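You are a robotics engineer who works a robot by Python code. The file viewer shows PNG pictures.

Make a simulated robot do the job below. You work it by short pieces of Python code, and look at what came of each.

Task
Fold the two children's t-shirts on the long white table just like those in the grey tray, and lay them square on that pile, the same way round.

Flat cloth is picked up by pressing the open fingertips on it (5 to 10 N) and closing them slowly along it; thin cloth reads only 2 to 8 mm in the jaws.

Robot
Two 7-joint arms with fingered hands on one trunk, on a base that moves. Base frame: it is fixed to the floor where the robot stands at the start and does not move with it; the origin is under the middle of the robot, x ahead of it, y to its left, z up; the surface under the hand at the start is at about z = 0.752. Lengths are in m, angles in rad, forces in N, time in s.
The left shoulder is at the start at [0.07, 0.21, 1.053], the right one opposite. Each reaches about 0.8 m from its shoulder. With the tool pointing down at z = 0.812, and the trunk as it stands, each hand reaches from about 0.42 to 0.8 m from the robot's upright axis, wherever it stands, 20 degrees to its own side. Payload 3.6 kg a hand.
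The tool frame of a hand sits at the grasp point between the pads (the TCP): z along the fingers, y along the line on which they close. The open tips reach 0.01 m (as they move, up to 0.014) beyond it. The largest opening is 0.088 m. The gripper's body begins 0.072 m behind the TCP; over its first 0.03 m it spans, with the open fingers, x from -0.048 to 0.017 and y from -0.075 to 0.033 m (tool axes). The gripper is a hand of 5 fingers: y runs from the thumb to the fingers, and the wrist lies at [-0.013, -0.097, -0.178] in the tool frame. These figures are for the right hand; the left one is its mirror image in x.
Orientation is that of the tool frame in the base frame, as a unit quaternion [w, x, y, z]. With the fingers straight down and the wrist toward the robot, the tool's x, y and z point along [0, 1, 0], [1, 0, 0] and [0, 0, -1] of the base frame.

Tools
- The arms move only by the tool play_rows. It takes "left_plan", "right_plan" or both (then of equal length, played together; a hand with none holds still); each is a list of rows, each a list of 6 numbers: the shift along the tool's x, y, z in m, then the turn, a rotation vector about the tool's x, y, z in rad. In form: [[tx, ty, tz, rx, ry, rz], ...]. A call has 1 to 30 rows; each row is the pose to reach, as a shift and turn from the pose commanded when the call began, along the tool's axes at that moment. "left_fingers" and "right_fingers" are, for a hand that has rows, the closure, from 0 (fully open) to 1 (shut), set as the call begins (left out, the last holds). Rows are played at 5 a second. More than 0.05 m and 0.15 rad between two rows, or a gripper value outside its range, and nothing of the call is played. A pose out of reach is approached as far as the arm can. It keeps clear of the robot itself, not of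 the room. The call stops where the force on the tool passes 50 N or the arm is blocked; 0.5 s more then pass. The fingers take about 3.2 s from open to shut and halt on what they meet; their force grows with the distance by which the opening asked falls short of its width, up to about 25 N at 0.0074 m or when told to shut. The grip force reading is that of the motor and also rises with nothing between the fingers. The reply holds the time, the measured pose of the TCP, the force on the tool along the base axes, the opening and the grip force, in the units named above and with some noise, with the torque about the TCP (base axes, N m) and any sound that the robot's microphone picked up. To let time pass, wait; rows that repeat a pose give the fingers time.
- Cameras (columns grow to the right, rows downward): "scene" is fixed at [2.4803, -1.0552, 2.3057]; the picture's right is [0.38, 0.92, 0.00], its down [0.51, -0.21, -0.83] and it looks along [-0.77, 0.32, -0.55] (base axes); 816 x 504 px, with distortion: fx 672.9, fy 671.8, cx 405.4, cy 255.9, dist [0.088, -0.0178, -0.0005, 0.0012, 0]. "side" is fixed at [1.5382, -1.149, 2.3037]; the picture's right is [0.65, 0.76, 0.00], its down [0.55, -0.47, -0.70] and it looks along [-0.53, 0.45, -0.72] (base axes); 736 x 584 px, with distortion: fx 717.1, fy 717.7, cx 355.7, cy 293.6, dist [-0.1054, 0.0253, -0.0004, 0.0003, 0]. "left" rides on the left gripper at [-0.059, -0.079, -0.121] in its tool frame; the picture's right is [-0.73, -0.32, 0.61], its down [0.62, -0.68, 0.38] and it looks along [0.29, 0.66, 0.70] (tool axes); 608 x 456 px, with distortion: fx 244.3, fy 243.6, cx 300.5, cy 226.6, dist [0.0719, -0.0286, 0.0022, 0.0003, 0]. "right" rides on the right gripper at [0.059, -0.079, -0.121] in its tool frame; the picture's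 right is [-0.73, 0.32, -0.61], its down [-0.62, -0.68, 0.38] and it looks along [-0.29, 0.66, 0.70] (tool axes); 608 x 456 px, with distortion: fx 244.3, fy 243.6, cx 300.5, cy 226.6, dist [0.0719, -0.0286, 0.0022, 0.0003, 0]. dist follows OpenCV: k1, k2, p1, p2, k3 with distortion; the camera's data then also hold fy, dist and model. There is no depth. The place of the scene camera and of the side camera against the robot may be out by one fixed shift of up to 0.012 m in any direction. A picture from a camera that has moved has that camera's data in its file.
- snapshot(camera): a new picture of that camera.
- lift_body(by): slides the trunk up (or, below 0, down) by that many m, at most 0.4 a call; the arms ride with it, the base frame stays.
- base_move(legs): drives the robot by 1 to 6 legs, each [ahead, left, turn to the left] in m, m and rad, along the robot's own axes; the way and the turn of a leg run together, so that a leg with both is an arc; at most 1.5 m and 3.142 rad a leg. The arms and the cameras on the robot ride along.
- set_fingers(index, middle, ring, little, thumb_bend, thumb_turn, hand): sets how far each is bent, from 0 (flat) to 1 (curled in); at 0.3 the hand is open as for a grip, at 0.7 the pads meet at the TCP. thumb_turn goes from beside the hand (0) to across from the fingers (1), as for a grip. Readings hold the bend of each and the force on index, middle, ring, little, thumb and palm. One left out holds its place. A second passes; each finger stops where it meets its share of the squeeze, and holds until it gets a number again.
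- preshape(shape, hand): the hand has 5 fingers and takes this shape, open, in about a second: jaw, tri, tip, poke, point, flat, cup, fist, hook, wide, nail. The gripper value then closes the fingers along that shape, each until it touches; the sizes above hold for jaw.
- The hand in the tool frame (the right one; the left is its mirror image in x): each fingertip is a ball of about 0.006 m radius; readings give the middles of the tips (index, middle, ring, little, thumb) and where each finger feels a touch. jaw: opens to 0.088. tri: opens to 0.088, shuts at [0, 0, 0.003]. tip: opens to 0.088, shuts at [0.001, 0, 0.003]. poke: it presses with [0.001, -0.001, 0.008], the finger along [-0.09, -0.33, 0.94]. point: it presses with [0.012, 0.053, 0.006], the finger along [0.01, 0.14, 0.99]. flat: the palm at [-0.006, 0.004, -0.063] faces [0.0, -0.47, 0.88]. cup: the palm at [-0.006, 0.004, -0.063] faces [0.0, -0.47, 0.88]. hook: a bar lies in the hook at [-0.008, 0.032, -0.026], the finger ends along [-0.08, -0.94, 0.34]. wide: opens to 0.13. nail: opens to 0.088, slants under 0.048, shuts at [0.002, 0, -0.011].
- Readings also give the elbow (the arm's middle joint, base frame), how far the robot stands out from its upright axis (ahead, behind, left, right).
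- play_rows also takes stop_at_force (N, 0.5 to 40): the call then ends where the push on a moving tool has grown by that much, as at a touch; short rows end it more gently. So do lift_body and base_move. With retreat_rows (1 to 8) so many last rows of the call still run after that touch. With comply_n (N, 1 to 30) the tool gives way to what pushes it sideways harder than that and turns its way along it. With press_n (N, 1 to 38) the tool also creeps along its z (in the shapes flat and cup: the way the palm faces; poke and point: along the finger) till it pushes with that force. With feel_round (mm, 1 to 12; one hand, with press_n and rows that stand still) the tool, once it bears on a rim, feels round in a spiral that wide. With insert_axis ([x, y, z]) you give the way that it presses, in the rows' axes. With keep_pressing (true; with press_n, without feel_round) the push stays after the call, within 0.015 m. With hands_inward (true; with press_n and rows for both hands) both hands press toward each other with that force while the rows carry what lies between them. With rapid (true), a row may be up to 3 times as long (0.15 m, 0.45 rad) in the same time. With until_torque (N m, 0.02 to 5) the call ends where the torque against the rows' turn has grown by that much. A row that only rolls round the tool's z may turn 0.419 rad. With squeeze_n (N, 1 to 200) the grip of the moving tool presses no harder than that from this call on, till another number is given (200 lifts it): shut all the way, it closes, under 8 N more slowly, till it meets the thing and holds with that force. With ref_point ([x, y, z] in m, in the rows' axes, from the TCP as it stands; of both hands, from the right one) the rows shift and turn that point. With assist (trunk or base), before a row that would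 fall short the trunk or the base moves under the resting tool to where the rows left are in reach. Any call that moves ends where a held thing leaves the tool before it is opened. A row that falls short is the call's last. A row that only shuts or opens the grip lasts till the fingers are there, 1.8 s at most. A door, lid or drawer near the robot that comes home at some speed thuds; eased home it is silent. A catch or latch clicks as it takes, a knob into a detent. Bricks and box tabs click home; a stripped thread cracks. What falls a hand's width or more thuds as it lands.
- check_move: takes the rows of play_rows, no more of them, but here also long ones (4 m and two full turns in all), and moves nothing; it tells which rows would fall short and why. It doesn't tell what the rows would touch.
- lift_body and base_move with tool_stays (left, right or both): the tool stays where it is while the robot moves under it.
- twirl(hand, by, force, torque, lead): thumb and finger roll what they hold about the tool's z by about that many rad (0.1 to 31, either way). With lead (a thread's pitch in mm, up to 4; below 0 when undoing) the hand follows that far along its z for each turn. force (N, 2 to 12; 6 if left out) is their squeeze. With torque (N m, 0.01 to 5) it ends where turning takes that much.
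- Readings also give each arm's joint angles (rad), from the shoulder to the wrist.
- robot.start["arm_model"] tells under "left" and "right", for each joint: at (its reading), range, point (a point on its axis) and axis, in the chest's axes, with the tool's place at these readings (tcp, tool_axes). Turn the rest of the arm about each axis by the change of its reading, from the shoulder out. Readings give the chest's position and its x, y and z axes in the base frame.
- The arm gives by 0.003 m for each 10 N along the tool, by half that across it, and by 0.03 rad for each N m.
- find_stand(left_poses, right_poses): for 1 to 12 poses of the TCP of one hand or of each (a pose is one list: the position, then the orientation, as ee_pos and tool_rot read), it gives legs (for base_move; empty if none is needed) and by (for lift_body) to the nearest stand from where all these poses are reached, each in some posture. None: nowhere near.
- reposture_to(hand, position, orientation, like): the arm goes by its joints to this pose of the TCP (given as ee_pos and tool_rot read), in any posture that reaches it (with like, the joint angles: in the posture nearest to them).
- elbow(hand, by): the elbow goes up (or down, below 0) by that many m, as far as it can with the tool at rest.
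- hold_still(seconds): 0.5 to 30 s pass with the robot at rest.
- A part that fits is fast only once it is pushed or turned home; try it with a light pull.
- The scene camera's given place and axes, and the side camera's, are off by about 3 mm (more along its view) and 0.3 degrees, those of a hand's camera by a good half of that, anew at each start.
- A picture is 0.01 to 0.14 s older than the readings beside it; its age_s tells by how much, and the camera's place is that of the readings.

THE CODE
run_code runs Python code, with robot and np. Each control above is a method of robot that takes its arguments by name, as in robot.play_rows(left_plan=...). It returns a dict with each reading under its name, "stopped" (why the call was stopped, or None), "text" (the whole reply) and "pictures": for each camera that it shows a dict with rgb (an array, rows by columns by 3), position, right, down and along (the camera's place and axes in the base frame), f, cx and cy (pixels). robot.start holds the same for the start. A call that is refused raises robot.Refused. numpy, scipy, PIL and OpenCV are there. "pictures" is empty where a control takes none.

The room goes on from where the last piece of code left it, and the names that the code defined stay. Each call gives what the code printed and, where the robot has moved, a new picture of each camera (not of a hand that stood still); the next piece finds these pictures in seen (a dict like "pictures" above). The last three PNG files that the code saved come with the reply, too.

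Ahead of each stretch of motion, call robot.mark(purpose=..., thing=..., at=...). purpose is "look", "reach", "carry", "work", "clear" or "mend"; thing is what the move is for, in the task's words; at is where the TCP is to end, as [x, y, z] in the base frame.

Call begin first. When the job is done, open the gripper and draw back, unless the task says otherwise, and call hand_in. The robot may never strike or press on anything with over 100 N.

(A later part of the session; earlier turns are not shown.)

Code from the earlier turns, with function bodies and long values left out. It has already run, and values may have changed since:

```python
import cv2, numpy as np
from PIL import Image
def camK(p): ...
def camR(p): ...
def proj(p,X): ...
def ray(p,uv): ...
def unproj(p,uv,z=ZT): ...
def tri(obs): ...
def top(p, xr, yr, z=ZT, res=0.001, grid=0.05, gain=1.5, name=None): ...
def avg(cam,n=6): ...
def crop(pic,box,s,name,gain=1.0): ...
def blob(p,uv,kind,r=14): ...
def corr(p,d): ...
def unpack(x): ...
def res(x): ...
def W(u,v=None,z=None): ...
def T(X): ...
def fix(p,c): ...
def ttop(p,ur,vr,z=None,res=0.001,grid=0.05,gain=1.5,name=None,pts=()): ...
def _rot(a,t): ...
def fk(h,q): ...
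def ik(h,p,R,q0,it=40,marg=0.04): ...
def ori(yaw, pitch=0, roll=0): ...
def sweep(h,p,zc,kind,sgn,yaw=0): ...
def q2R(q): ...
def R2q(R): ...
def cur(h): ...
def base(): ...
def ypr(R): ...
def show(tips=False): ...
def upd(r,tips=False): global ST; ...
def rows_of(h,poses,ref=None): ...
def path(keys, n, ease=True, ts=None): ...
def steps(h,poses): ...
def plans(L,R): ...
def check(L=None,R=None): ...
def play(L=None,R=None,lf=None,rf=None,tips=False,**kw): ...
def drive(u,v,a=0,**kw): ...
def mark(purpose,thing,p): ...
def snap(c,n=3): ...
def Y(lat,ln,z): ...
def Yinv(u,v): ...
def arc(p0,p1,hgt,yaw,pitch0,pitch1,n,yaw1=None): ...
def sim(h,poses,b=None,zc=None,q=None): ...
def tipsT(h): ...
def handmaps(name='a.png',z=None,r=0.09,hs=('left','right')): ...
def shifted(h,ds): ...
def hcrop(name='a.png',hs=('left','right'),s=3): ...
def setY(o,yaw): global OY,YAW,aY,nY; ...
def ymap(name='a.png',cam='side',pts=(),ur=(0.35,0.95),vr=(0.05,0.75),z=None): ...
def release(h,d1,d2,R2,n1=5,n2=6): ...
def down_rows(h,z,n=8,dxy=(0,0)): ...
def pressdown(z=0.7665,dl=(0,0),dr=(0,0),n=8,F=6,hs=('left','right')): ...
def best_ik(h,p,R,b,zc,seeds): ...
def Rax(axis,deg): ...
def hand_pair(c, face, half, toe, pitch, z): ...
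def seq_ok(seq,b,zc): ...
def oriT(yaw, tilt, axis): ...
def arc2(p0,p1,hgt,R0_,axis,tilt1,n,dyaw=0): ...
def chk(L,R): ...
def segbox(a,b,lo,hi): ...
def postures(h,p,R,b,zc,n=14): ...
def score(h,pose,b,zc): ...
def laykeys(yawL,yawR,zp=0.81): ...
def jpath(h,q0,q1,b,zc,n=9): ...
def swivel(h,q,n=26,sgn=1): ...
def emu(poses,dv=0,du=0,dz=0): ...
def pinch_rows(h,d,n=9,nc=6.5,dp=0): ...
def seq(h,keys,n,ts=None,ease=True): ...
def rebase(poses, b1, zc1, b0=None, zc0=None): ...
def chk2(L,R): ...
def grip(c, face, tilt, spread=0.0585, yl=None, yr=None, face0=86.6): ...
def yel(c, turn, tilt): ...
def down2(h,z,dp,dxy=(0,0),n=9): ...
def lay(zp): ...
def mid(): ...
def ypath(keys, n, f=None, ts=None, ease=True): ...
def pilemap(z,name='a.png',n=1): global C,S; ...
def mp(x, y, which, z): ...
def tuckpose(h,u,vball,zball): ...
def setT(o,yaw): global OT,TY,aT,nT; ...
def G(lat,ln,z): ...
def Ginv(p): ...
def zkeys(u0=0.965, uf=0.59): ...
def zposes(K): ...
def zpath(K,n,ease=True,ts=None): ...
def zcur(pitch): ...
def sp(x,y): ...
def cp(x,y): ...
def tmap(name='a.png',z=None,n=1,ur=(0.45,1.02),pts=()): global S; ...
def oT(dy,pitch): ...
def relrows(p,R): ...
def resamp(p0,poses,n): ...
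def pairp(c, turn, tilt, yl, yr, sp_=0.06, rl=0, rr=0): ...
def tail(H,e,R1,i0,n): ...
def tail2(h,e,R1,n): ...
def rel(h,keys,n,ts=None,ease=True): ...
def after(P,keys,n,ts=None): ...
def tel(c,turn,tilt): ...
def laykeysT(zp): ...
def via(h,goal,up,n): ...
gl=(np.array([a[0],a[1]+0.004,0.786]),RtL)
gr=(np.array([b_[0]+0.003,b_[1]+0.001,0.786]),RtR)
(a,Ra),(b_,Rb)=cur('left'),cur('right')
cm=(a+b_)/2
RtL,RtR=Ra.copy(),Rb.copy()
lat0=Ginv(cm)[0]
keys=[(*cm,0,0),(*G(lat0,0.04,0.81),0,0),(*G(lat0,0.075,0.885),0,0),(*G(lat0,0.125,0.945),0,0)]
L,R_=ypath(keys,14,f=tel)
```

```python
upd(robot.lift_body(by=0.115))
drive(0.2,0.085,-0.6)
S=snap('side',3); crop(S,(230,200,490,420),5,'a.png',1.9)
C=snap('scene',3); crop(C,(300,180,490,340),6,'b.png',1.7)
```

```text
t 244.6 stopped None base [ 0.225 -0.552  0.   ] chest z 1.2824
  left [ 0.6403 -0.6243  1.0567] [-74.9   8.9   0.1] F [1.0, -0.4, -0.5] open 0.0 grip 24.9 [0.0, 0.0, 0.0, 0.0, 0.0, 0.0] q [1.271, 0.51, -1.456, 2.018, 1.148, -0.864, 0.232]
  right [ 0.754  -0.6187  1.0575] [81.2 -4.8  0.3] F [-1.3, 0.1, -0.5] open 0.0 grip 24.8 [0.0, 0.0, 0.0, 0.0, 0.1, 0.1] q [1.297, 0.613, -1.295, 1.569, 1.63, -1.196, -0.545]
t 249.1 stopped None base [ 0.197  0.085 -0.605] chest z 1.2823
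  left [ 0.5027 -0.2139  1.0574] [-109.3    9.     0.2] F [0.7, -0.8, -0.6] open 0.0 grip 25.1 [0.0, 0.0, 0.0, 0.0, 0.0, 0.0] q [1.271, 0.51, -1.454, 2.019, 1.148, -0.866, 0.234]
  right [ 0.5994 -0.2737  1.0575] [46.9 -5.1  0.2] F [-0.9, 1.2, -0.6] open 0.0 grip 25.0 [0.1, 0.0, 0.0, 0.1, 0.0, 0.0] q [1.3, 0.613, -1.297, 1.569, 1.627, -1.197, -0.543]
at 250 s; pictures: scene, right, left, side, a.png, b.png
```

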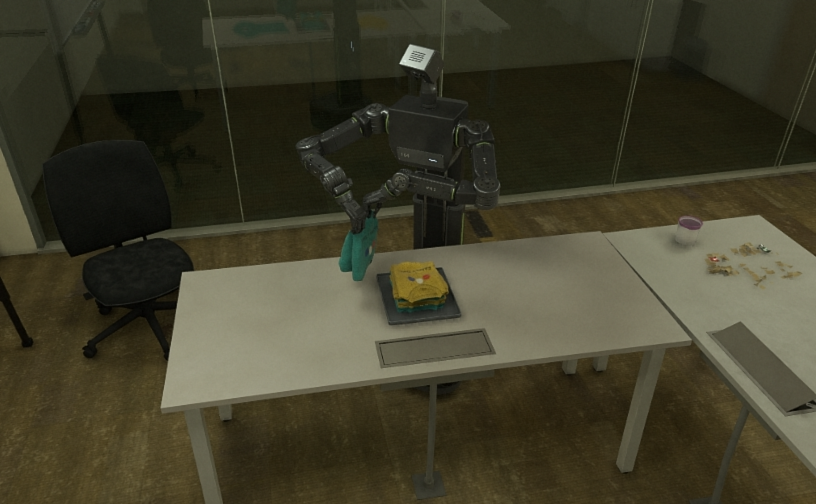

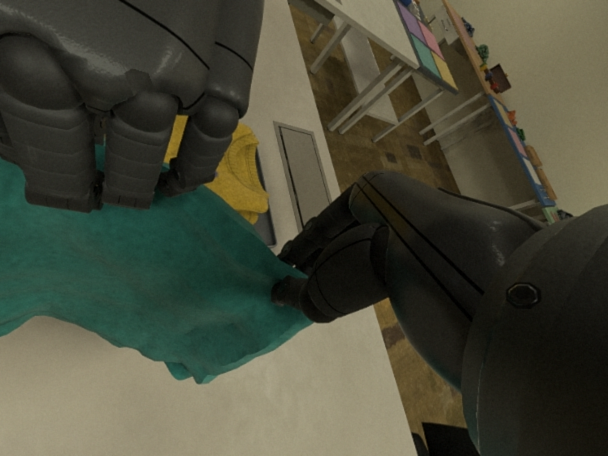

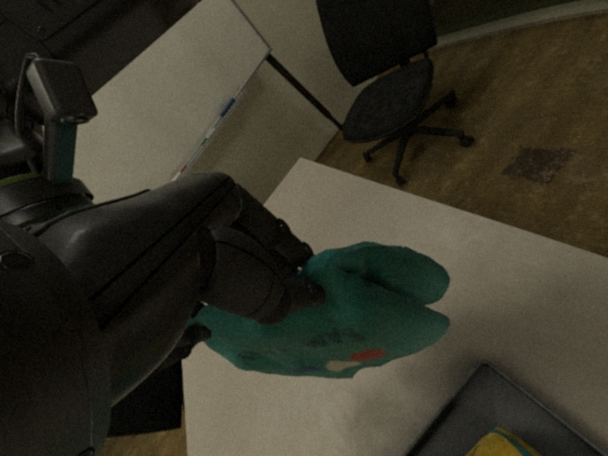

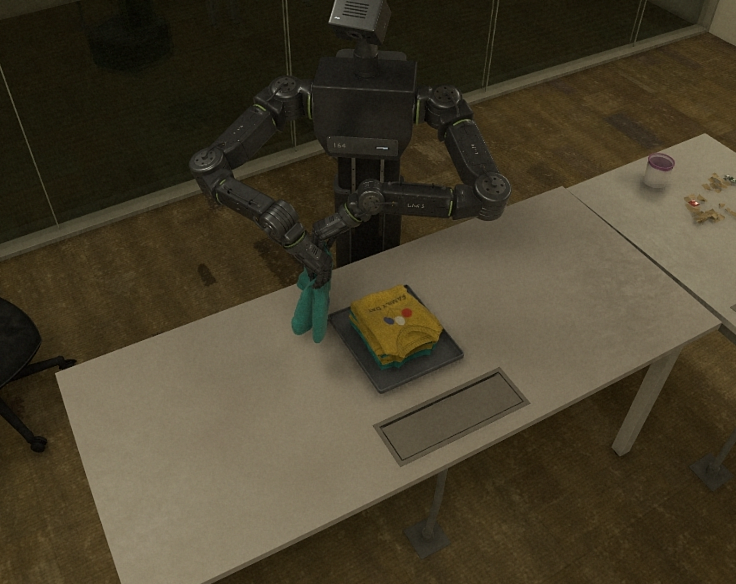

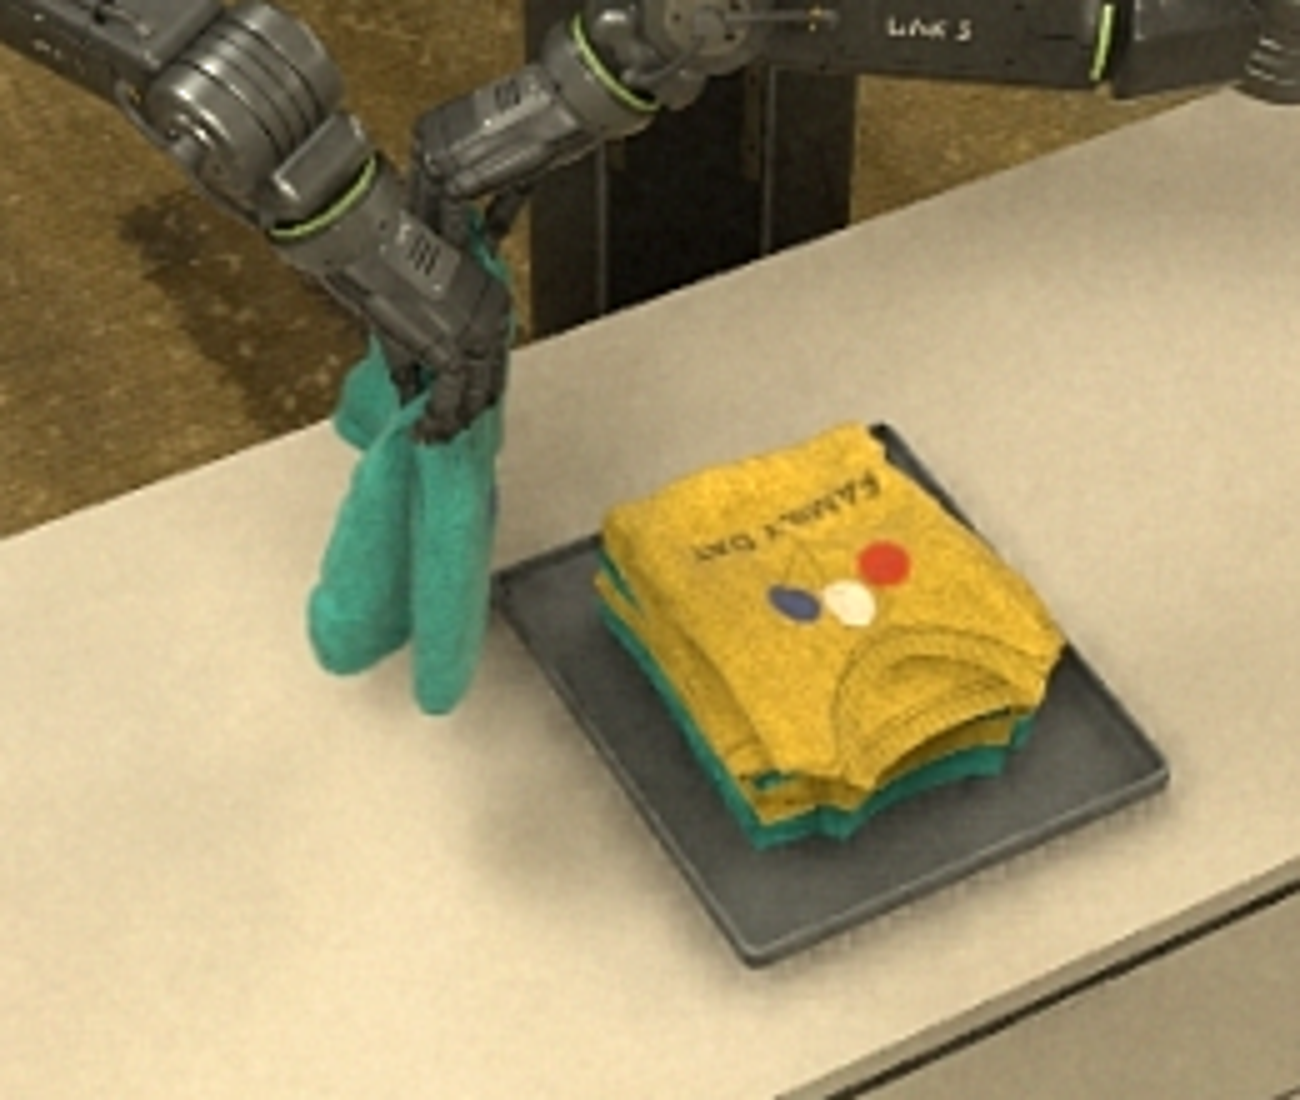

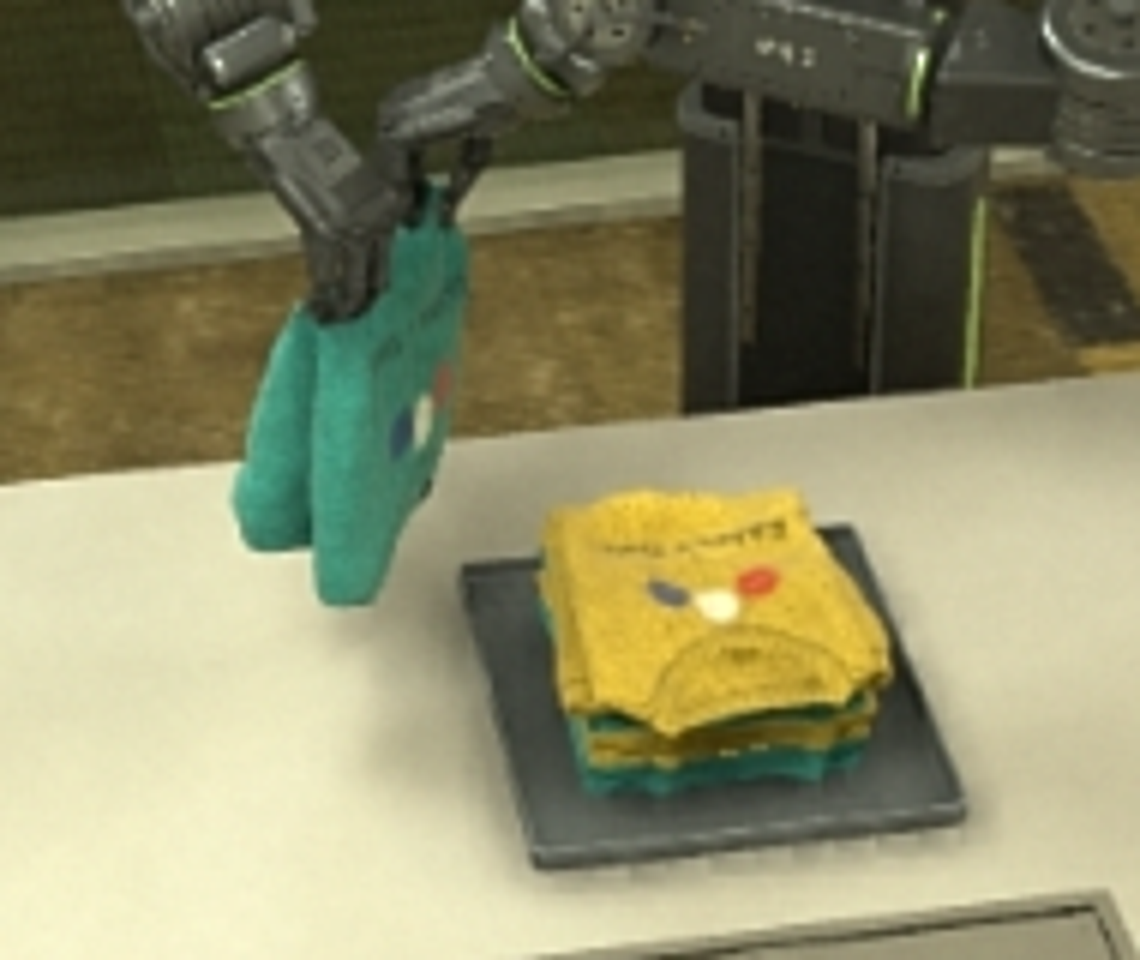

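```python
def tcur():
    (a,Ra),(b_,Rb)=cur('left'),cur('right'); d=b_-a; return (a+b_)/2,np.degrees(np.arctan2(d[1],d[0]))-TY
cm,tn=tcur(); print(cm,tn)
keys=[(*cm,tn,0),(0.675,-0.175,1.078,-66,9),(0.775,-0.057,1.062,-93.2,22)]
L,R_=ypath(keys,18,f=tel)
print(steps('left',L),steps('right',R_))
lk=[(0.775,-0.057,1.062,-93.2,22),(0.74,-0.057,1.015,-93.2,27),(0.68,-0.057,0.985,-93.2,31),(0.61,-0.057,0.938,-93.2,34),(0.56,-0.057,0.895,-93.2,36),(0.535,-0.057,0.875,-93.2,37),(0.48,-0.057,0.885,-93.2,37)]
L2,R2=ypath(lk,12,f=tel)
if chk2(L+L2,R_+R2):
    play(L,R_)
    S=snap('side',3); crop(S,(310,210,520,410),6,'a.png',1.9)
    C=snap('scene',3); crop(C,(350,190,500,350),7,'b.png',1.7)
```

```text
[ 0.55104889 -0.24380651  1.05745   ] -34.95993596621363
(np.float64(0.0319714089487006), 0.10208603820259776) (np.float64(0.022134403238439744), 0.1020860382025977)
every row is in reach
t 254.6 stopped None base [ 0.197  0.085 -0.605] chest z 1.2824
  left [7.7560e-01 3.0000e-04 1.0618e+00] [-168.   -12.5    4.6] F [-0.6, -2.2, -1.1] open 0.0 grip 25.1 [0.0, 0.0, 0.0, 0.1, 0.0, 0.0] q [1.822, 0.812, -2.046, 1.412, 2.232, -1.368, -1.937]
  right [ 0.7761 -0.1126  1.0621] [-12.5  16.7   4.8] F [-0.4, 0.6, 1.3] open 0.0 grip 25.2 [0.0, 0.1, 0.1, 0.0, 0.0, 0.0] q [1.243, 0.037, -1.405, 1.408, 0.449, -1.08, 1.127]
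["left joints allow a turn about the tool's z of: [0.524, -1.396]", "right joints allow a turn about the tool's z of: [1.047, -1.745]"]
at 255 s; pictures: scene, right, left, side, a.png, b.png
```

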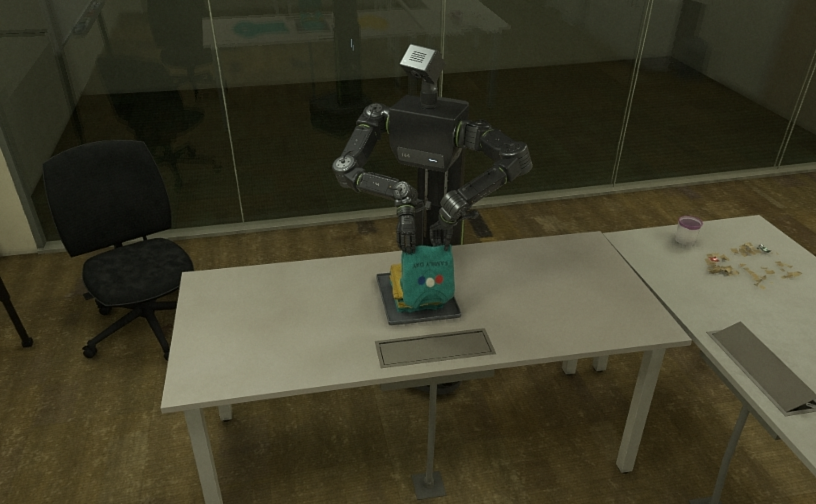

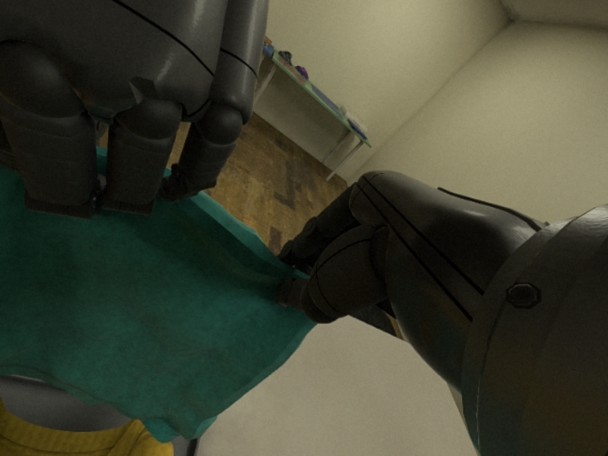

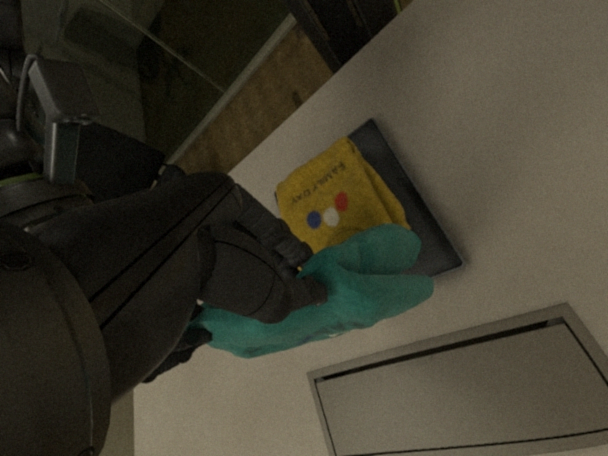

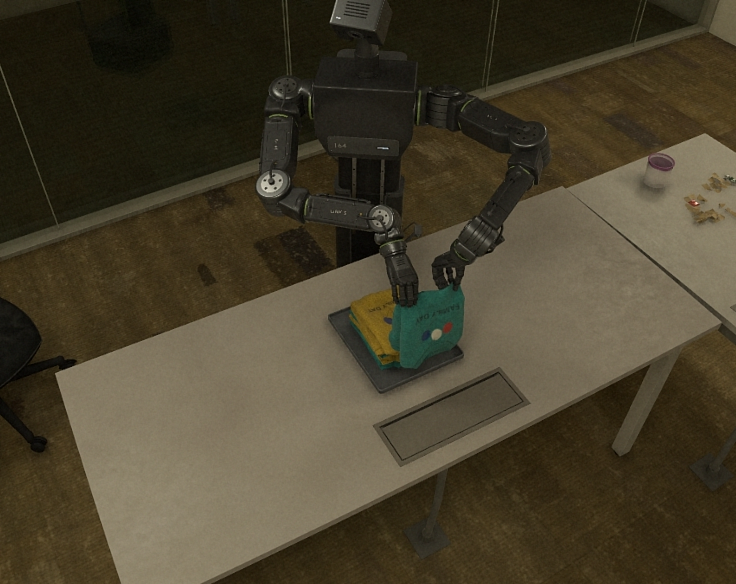

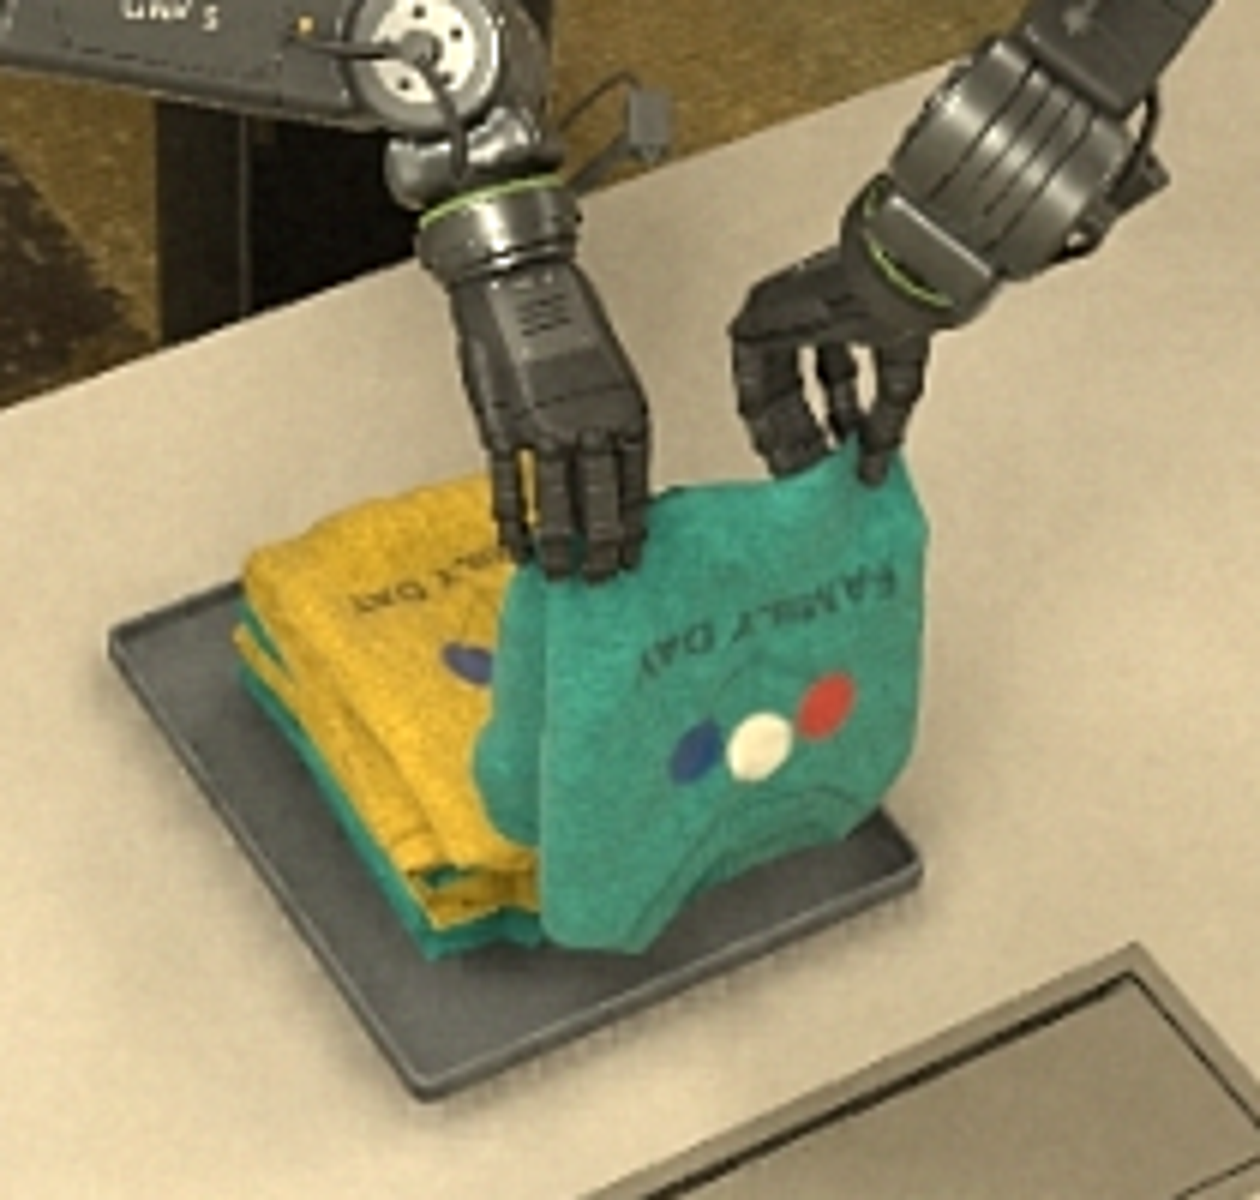

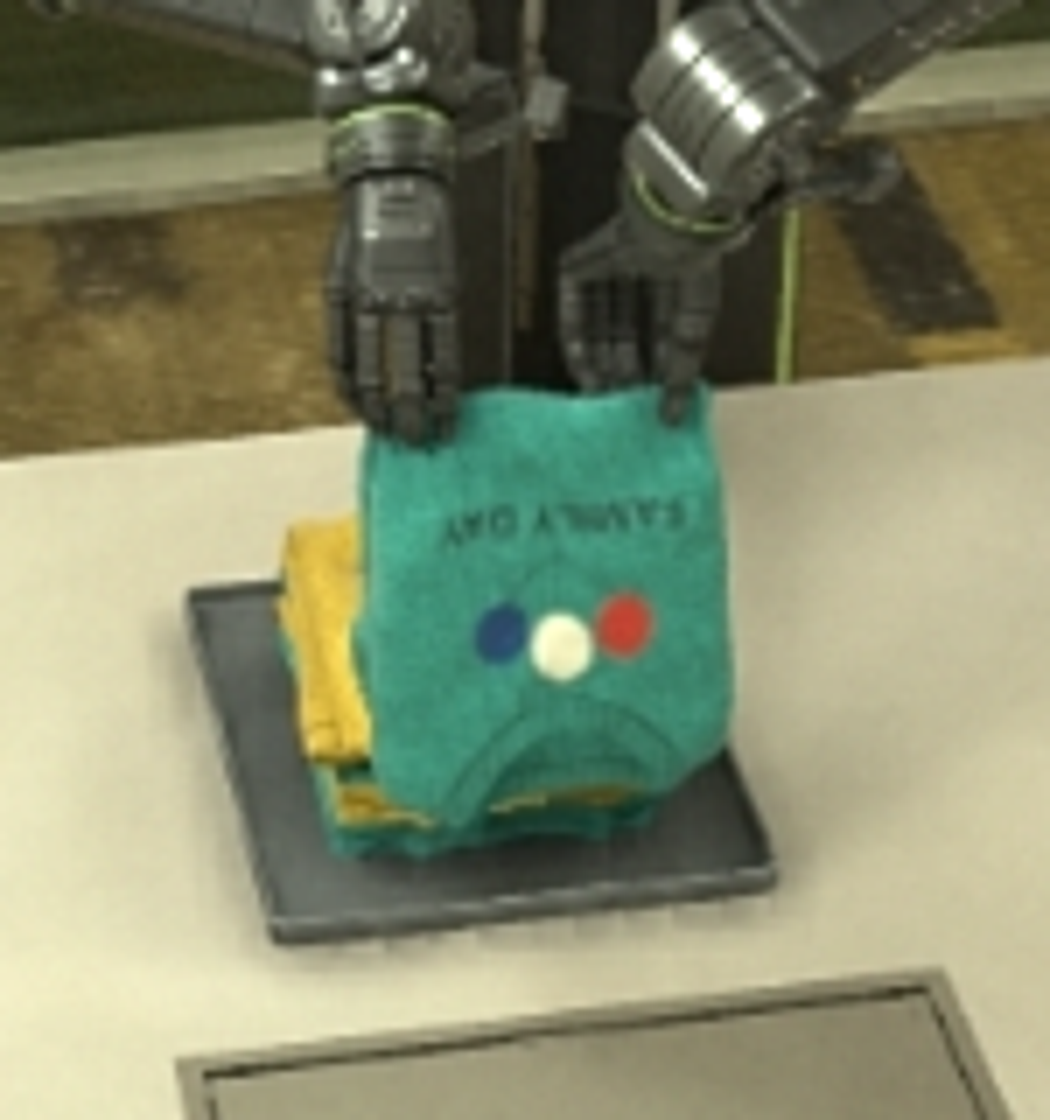

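```python
show()
def px(x0,y0,s,X,Y): return (x0+(X+0.5)/s-0.5,y0+(Y+0.5)/s-0.5)
for nm,a,b_ in [('tip-',(640,952),(450,828)),('tip+',(845,835),(680,795)),('white',(760,747),(560,648)),('red',(826,705),(625,627)),('blue',(697,753),(502,633))]:
    X,e=tri([(S,px(310,210,6,*a)),(C,px(350,190,7,*b_))]); print(nm,np.round(T(X),4),e)
PL=avg('left',4); PR=avg('right',4)
crop(PL,(240,110,480,370),4.5,'a.png',2.0)
crop(PR,(0,256,300,456),4.5,'b.png',2.2)
print(T(PL['position']),T(PR['position']))
```

```text
t 254.6 stopped None base [ 0.197  0.085 -0.605] chest z 1.2824
  left [7.7560e-01 3.0000e-04 1.0618e+00] [-168.   -12.5    4.6] F [-0.6, -2.2, -1.1] open 0.0 grip 25.1 [0.0, 0.0, 0.0, 0.1, 0.0, 0.0] q [1.822, 0.812, -2.046, 1.412, 2.232, -1.368, -1.937]
  right [ 0.7761 -0.1126  1.0621] [-12.5  16.7   4.8] F [-0.4, 0.6, 1.3] open 0.0 grip 25.2 [0.0, 0.1, 0.1, 0.0, 0.0, 0.0] q [1.243, 0.037, -1.405, 1.408, 0.449, -1.08, 1.127]
tip- [ 0.8158 -0.108   0.8468] [array([-0.4,  0.5]), array([ 0.4, -0.3])]
tip+ [0.7924 0.0158 0.8314] [array([ 0., -0.]), array([ 0., -0.])]
white [ 0.8118 -0.0538  0.9477] [array([-0.2,  0.3]), array([ 0.2, -0.2])]
red [ 0.8107 -0.021   0.9554] [array([-0.2,  0.3]), array([ 0.2, -0.2])]
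blue [ 0.8084 -0.083   0.9576] [array([-0. ,  0.1]), array([ 0.1, -0. ])]
[0.81286108 0.07679695 1.1908    ] [ 0.67652429 -0.04099881  1.1591    ]
at 255 s; pictures: a.png, b.png
```

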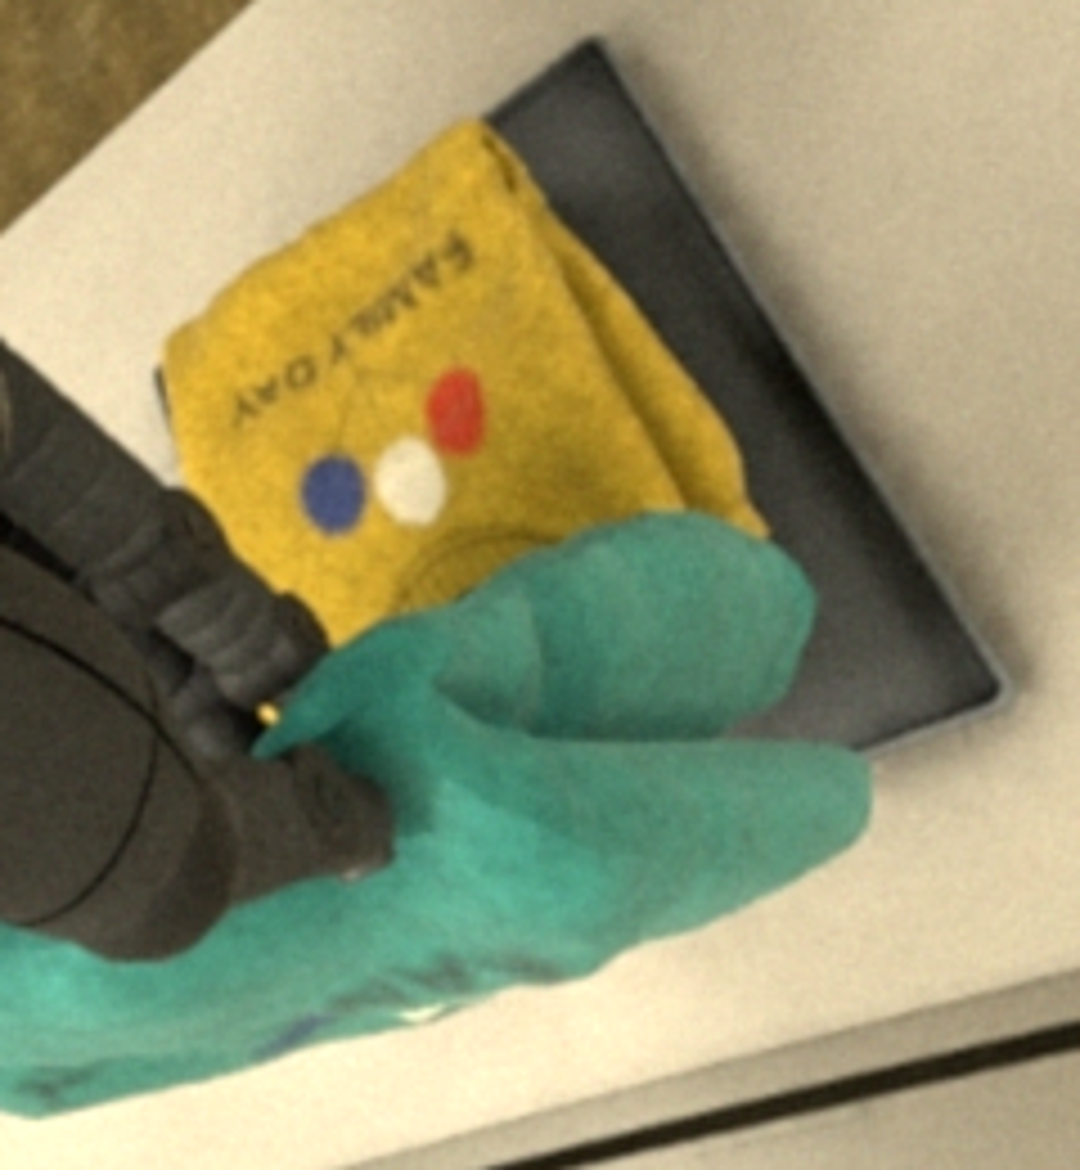

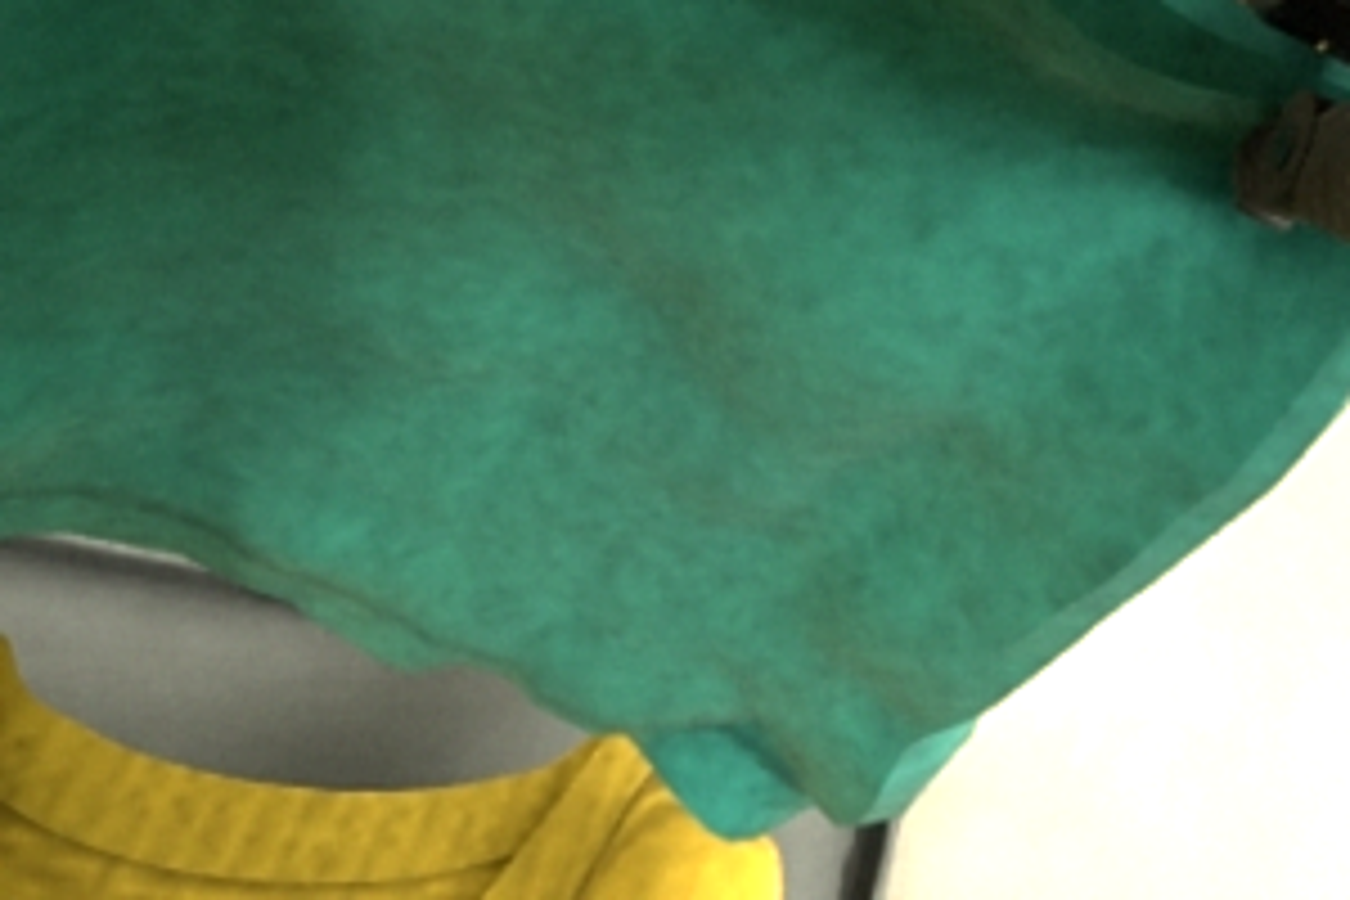

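```python
for z in (0.86,0.875,0.89):
    o=[]
    for X,Y in [(850,822),(735,838),(600,735),(300,605),(70,535)]:
        d=ray(PR,px(0,256,4.5,X,Y))[0]; p=PR['position']+d*(z-PR['position'][2])/d[2]; o.append(np.round(T(p)[:2],3))
    for X,Y in [(680,512),(812,600),(780,700),(870,790)]:
        d=ray(PL,px(240,110,4.5,X,Y))[0]; p=PL['position']+d*(z-PL['position'][2])/d[2]; o.append(np.round(T(p)[:2],3))
    for X,Y in [(475,770),(505,838)]:
        d=ray(S,px(310,210,6,X,Y))[0]; p=S['position']+d*(z-S['position'][2])/d[2]; o.append(np.round(T(p)[:2],3))
    print(z,*o)
```

```text
0.86 [ 0.733 -0.145] [ 0.729 -0.124] [ 0.741 -0.093] [ 0.753 -0.037] [ 0.757 -0.   ] [0.71  0.025] [0.749 0.044] [0.77  0.024] [0.799 0.033] [ 0.702 -0.123] [ 0.742 -0.131]
0.875 [ 0.73 -0.14] [ 0.726 -0.119] [ 0.738 -0.09 ] [ 0.749 -0.037] [ 0.753 -0.003] [0.715 0.028] [0.752 0.046] [0.772 0.027] [0.799 0.035] [ 0.713 -0.13 ] [ 0.752 -0.138]
0.89 [ 0.727 -0.135] [ 0.723 -0.115] [ 0.735 -0.088] [ 0.745 -0.037] [ 0.749 -0.005] [0.719 0.03 ] [0.755 0.047] [0.774 0.029] [0.8   0.037] [ 0.724 -0.137] [ 0.763 -0.145]
at 255 s; pictures: none, as the robot has not moved
```

```python
cm,tn=tcur(); V=-0.061
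lk=[(*cm,-93.2,22),(0.792,V,1.025,-93.2,26),(0.785,V,0.997,-93.2,28),(0.73,V,0.991,-93.2,31),(0.68,V,0.979,-93.2,33),(0.63,V,0.950,-93.2,35),(0.585,V,0.917,-93.2,37)]
L,R_=ypath(lk,22,f=tel)
print(steps('left',L),steps('right',R_))
if chk2(L,R_):
    play(L,R_)
    pilemap(0.85,n=3)
```

```text
(np.float64(0.02538757943365868), 0.02005837522275627) (np.float64(0.02538757943365868), 0.020058375222756348)
every row is in reach
t 260.0 stopped None base [ 0.197  0.085 -0.605] chest z 1.282
  left [ 0.5836 -0.0055  0.9178] [-167.3  -27.2    7.8] F [0.7, -2.4, -1.0] open 0.0 grip 25.0 [0.1, 0.0, 0.0, 0.0, 0.0, 0.0] q [1.602, 0.742, -2.201, 2.154, 1.292, -0.859, -0.934]
  right [ 0.584  -0.1174  0.9168] [-14.2  31.2   8.8] F [-0.6, 0.4, 2.0] open 0.0 grip 25.4 [0.1, 0.0, 0.0, 0.1, 0.0, 0.1] q [0.684, 0.508, -1.588, 1.984, -0.513, -1.045, 1.59]
["left joints allow a turn about the tool's z of: [1.92, -1.92]", "right joints allow a turn about the tool's z of: [1.047, -3.665]"]
at 264 s; pictures: scene, right, left, side, a.png, b.png
```

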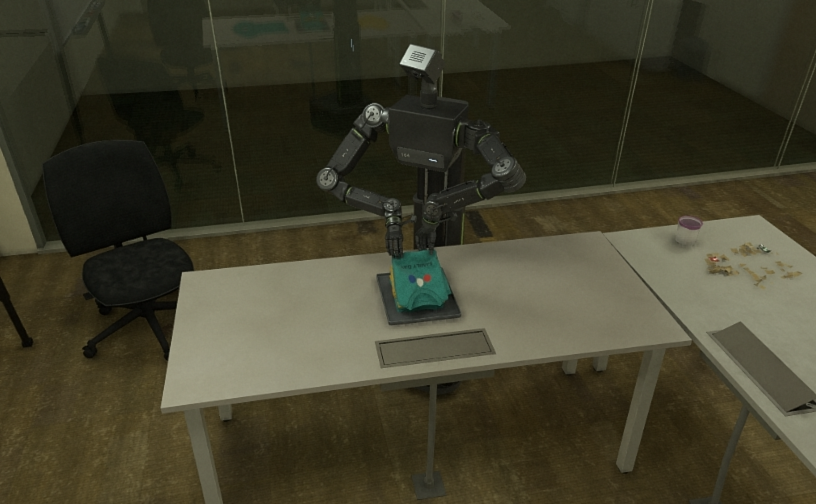

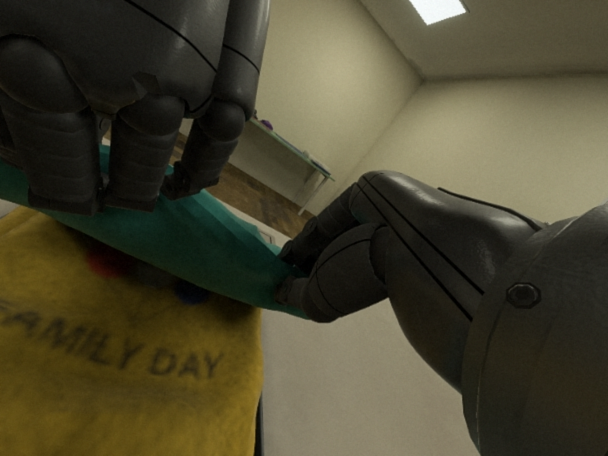

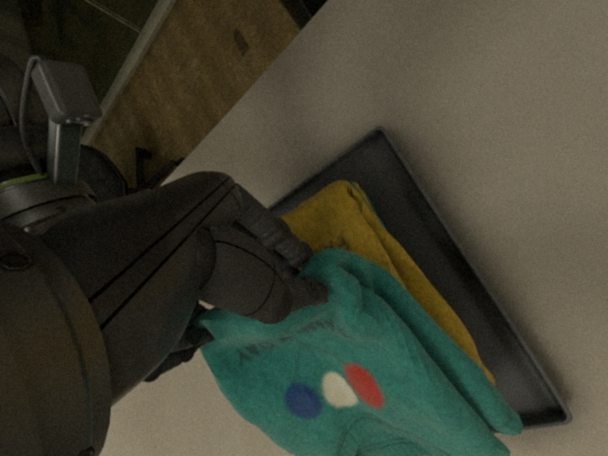

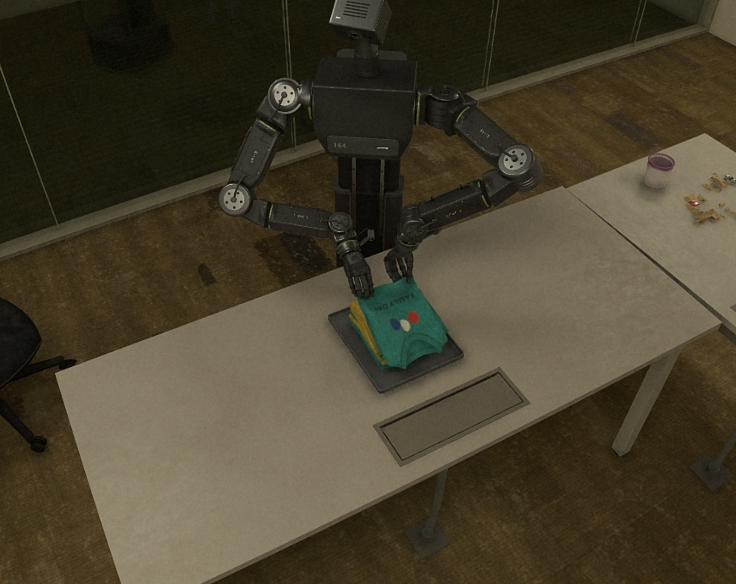

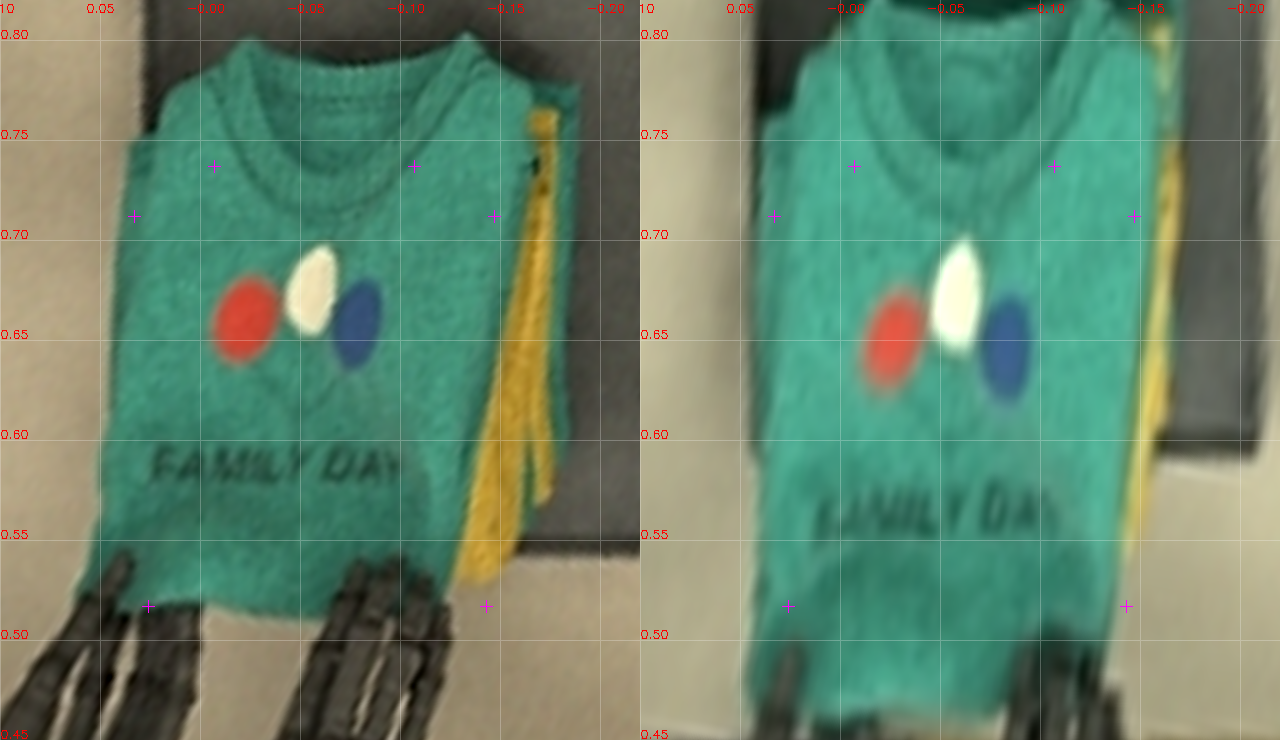

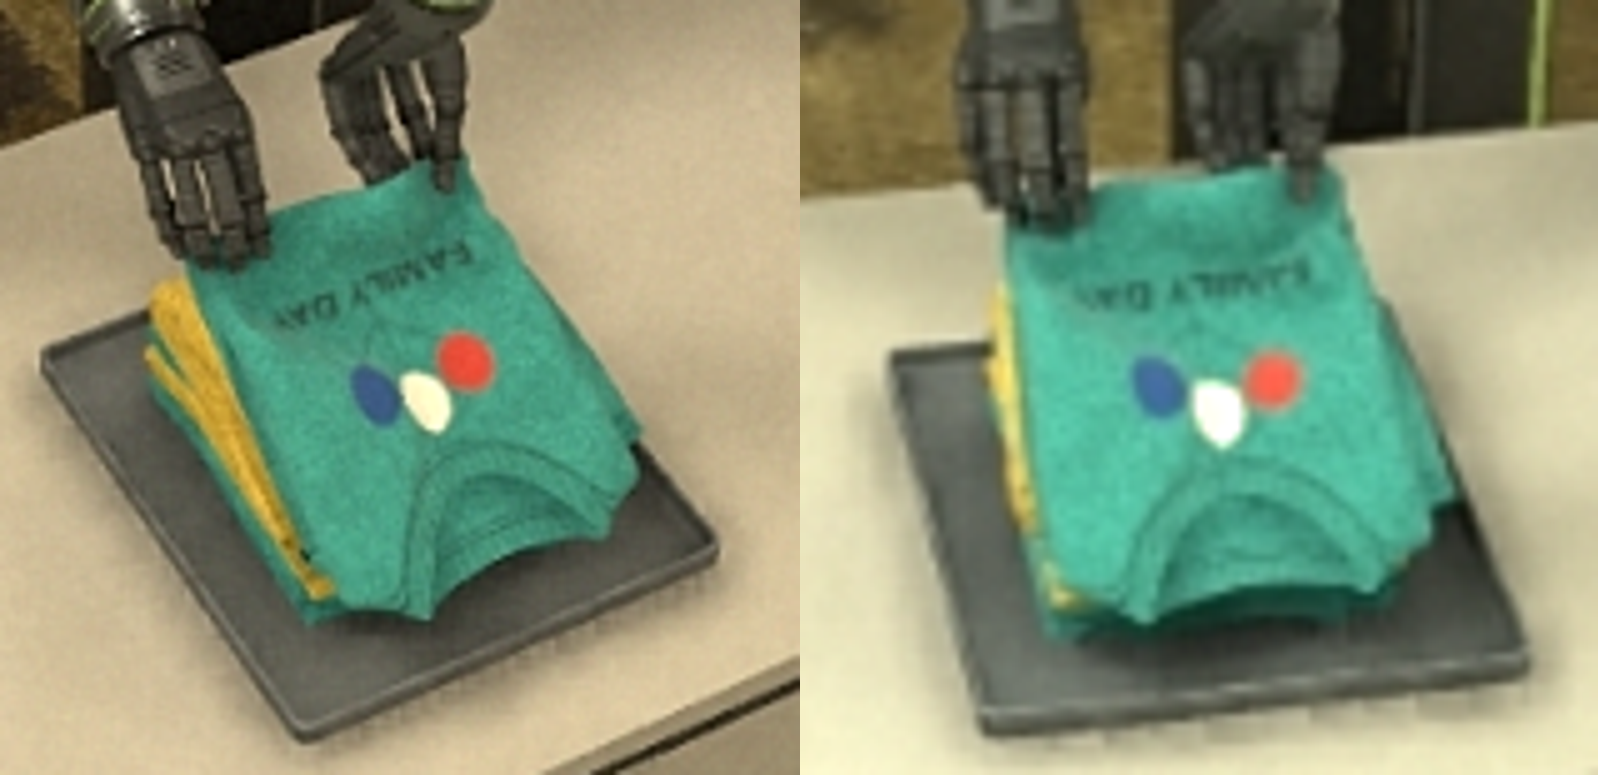

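```python
def bS(X,Y): return px(320,245,5,X,Y)
def bC(X,Y): return px(365,228,7.6,X-800,Y)
def tt(nm,a,b_):
    X,e=tri([(S,bS(*a)),(C,bC(*b_))]); print(nm,np.round(T(X),4),e); return T(X)
tt('tip-',(428,620),(1143,622)); tt('tip+',(606,540),(1377,592)); tt('white',(427,402),(1219,413)); tt('hem+',(642,437),(1457,497)); tt('sh-',(340,602),(1072,588)); tt('sh+',(638,478),(1431,532))
PL=avg('left',4)
Image.fromarray(np.hstack([ttop(PL,(0.45,0.82),(-0.22,0.1),z=z,res=0.0005,gain=1.8,pts=[(0.517,0.026),(0.712,0.033)]) for z in (0.825,0.845)])).save('a.png')
```

```text
tip- [ 0.78   -0.1166  0.8124] [array([-0.1,  0.1]), array([ 0.1, -0.1])]
tip+ [ 0.7788 -0.0036  0.8128] [array([ 0.1, -0.2]), array([-0.1,  0.1])]
white [ 0.6807 -0.0598  0.8563] [array([-0. ,  0.1]), array([ 0.1, -0.1])]
hem+ [0.7401 0.0436 0.8334] [array([ 0.4, -0.5]), array([-0.3,  0.3])]
sh- [ 0.7408 -0.1453  0.8047] [array([ 0.5, -0.7]), array([-0.5,  0.4])]
sh+ [0.7633 0.0254 0.8325] [array([ 0.3, -0.4]), array([-0.2,  0.2])]
at 265 s; pictures: a.png
```

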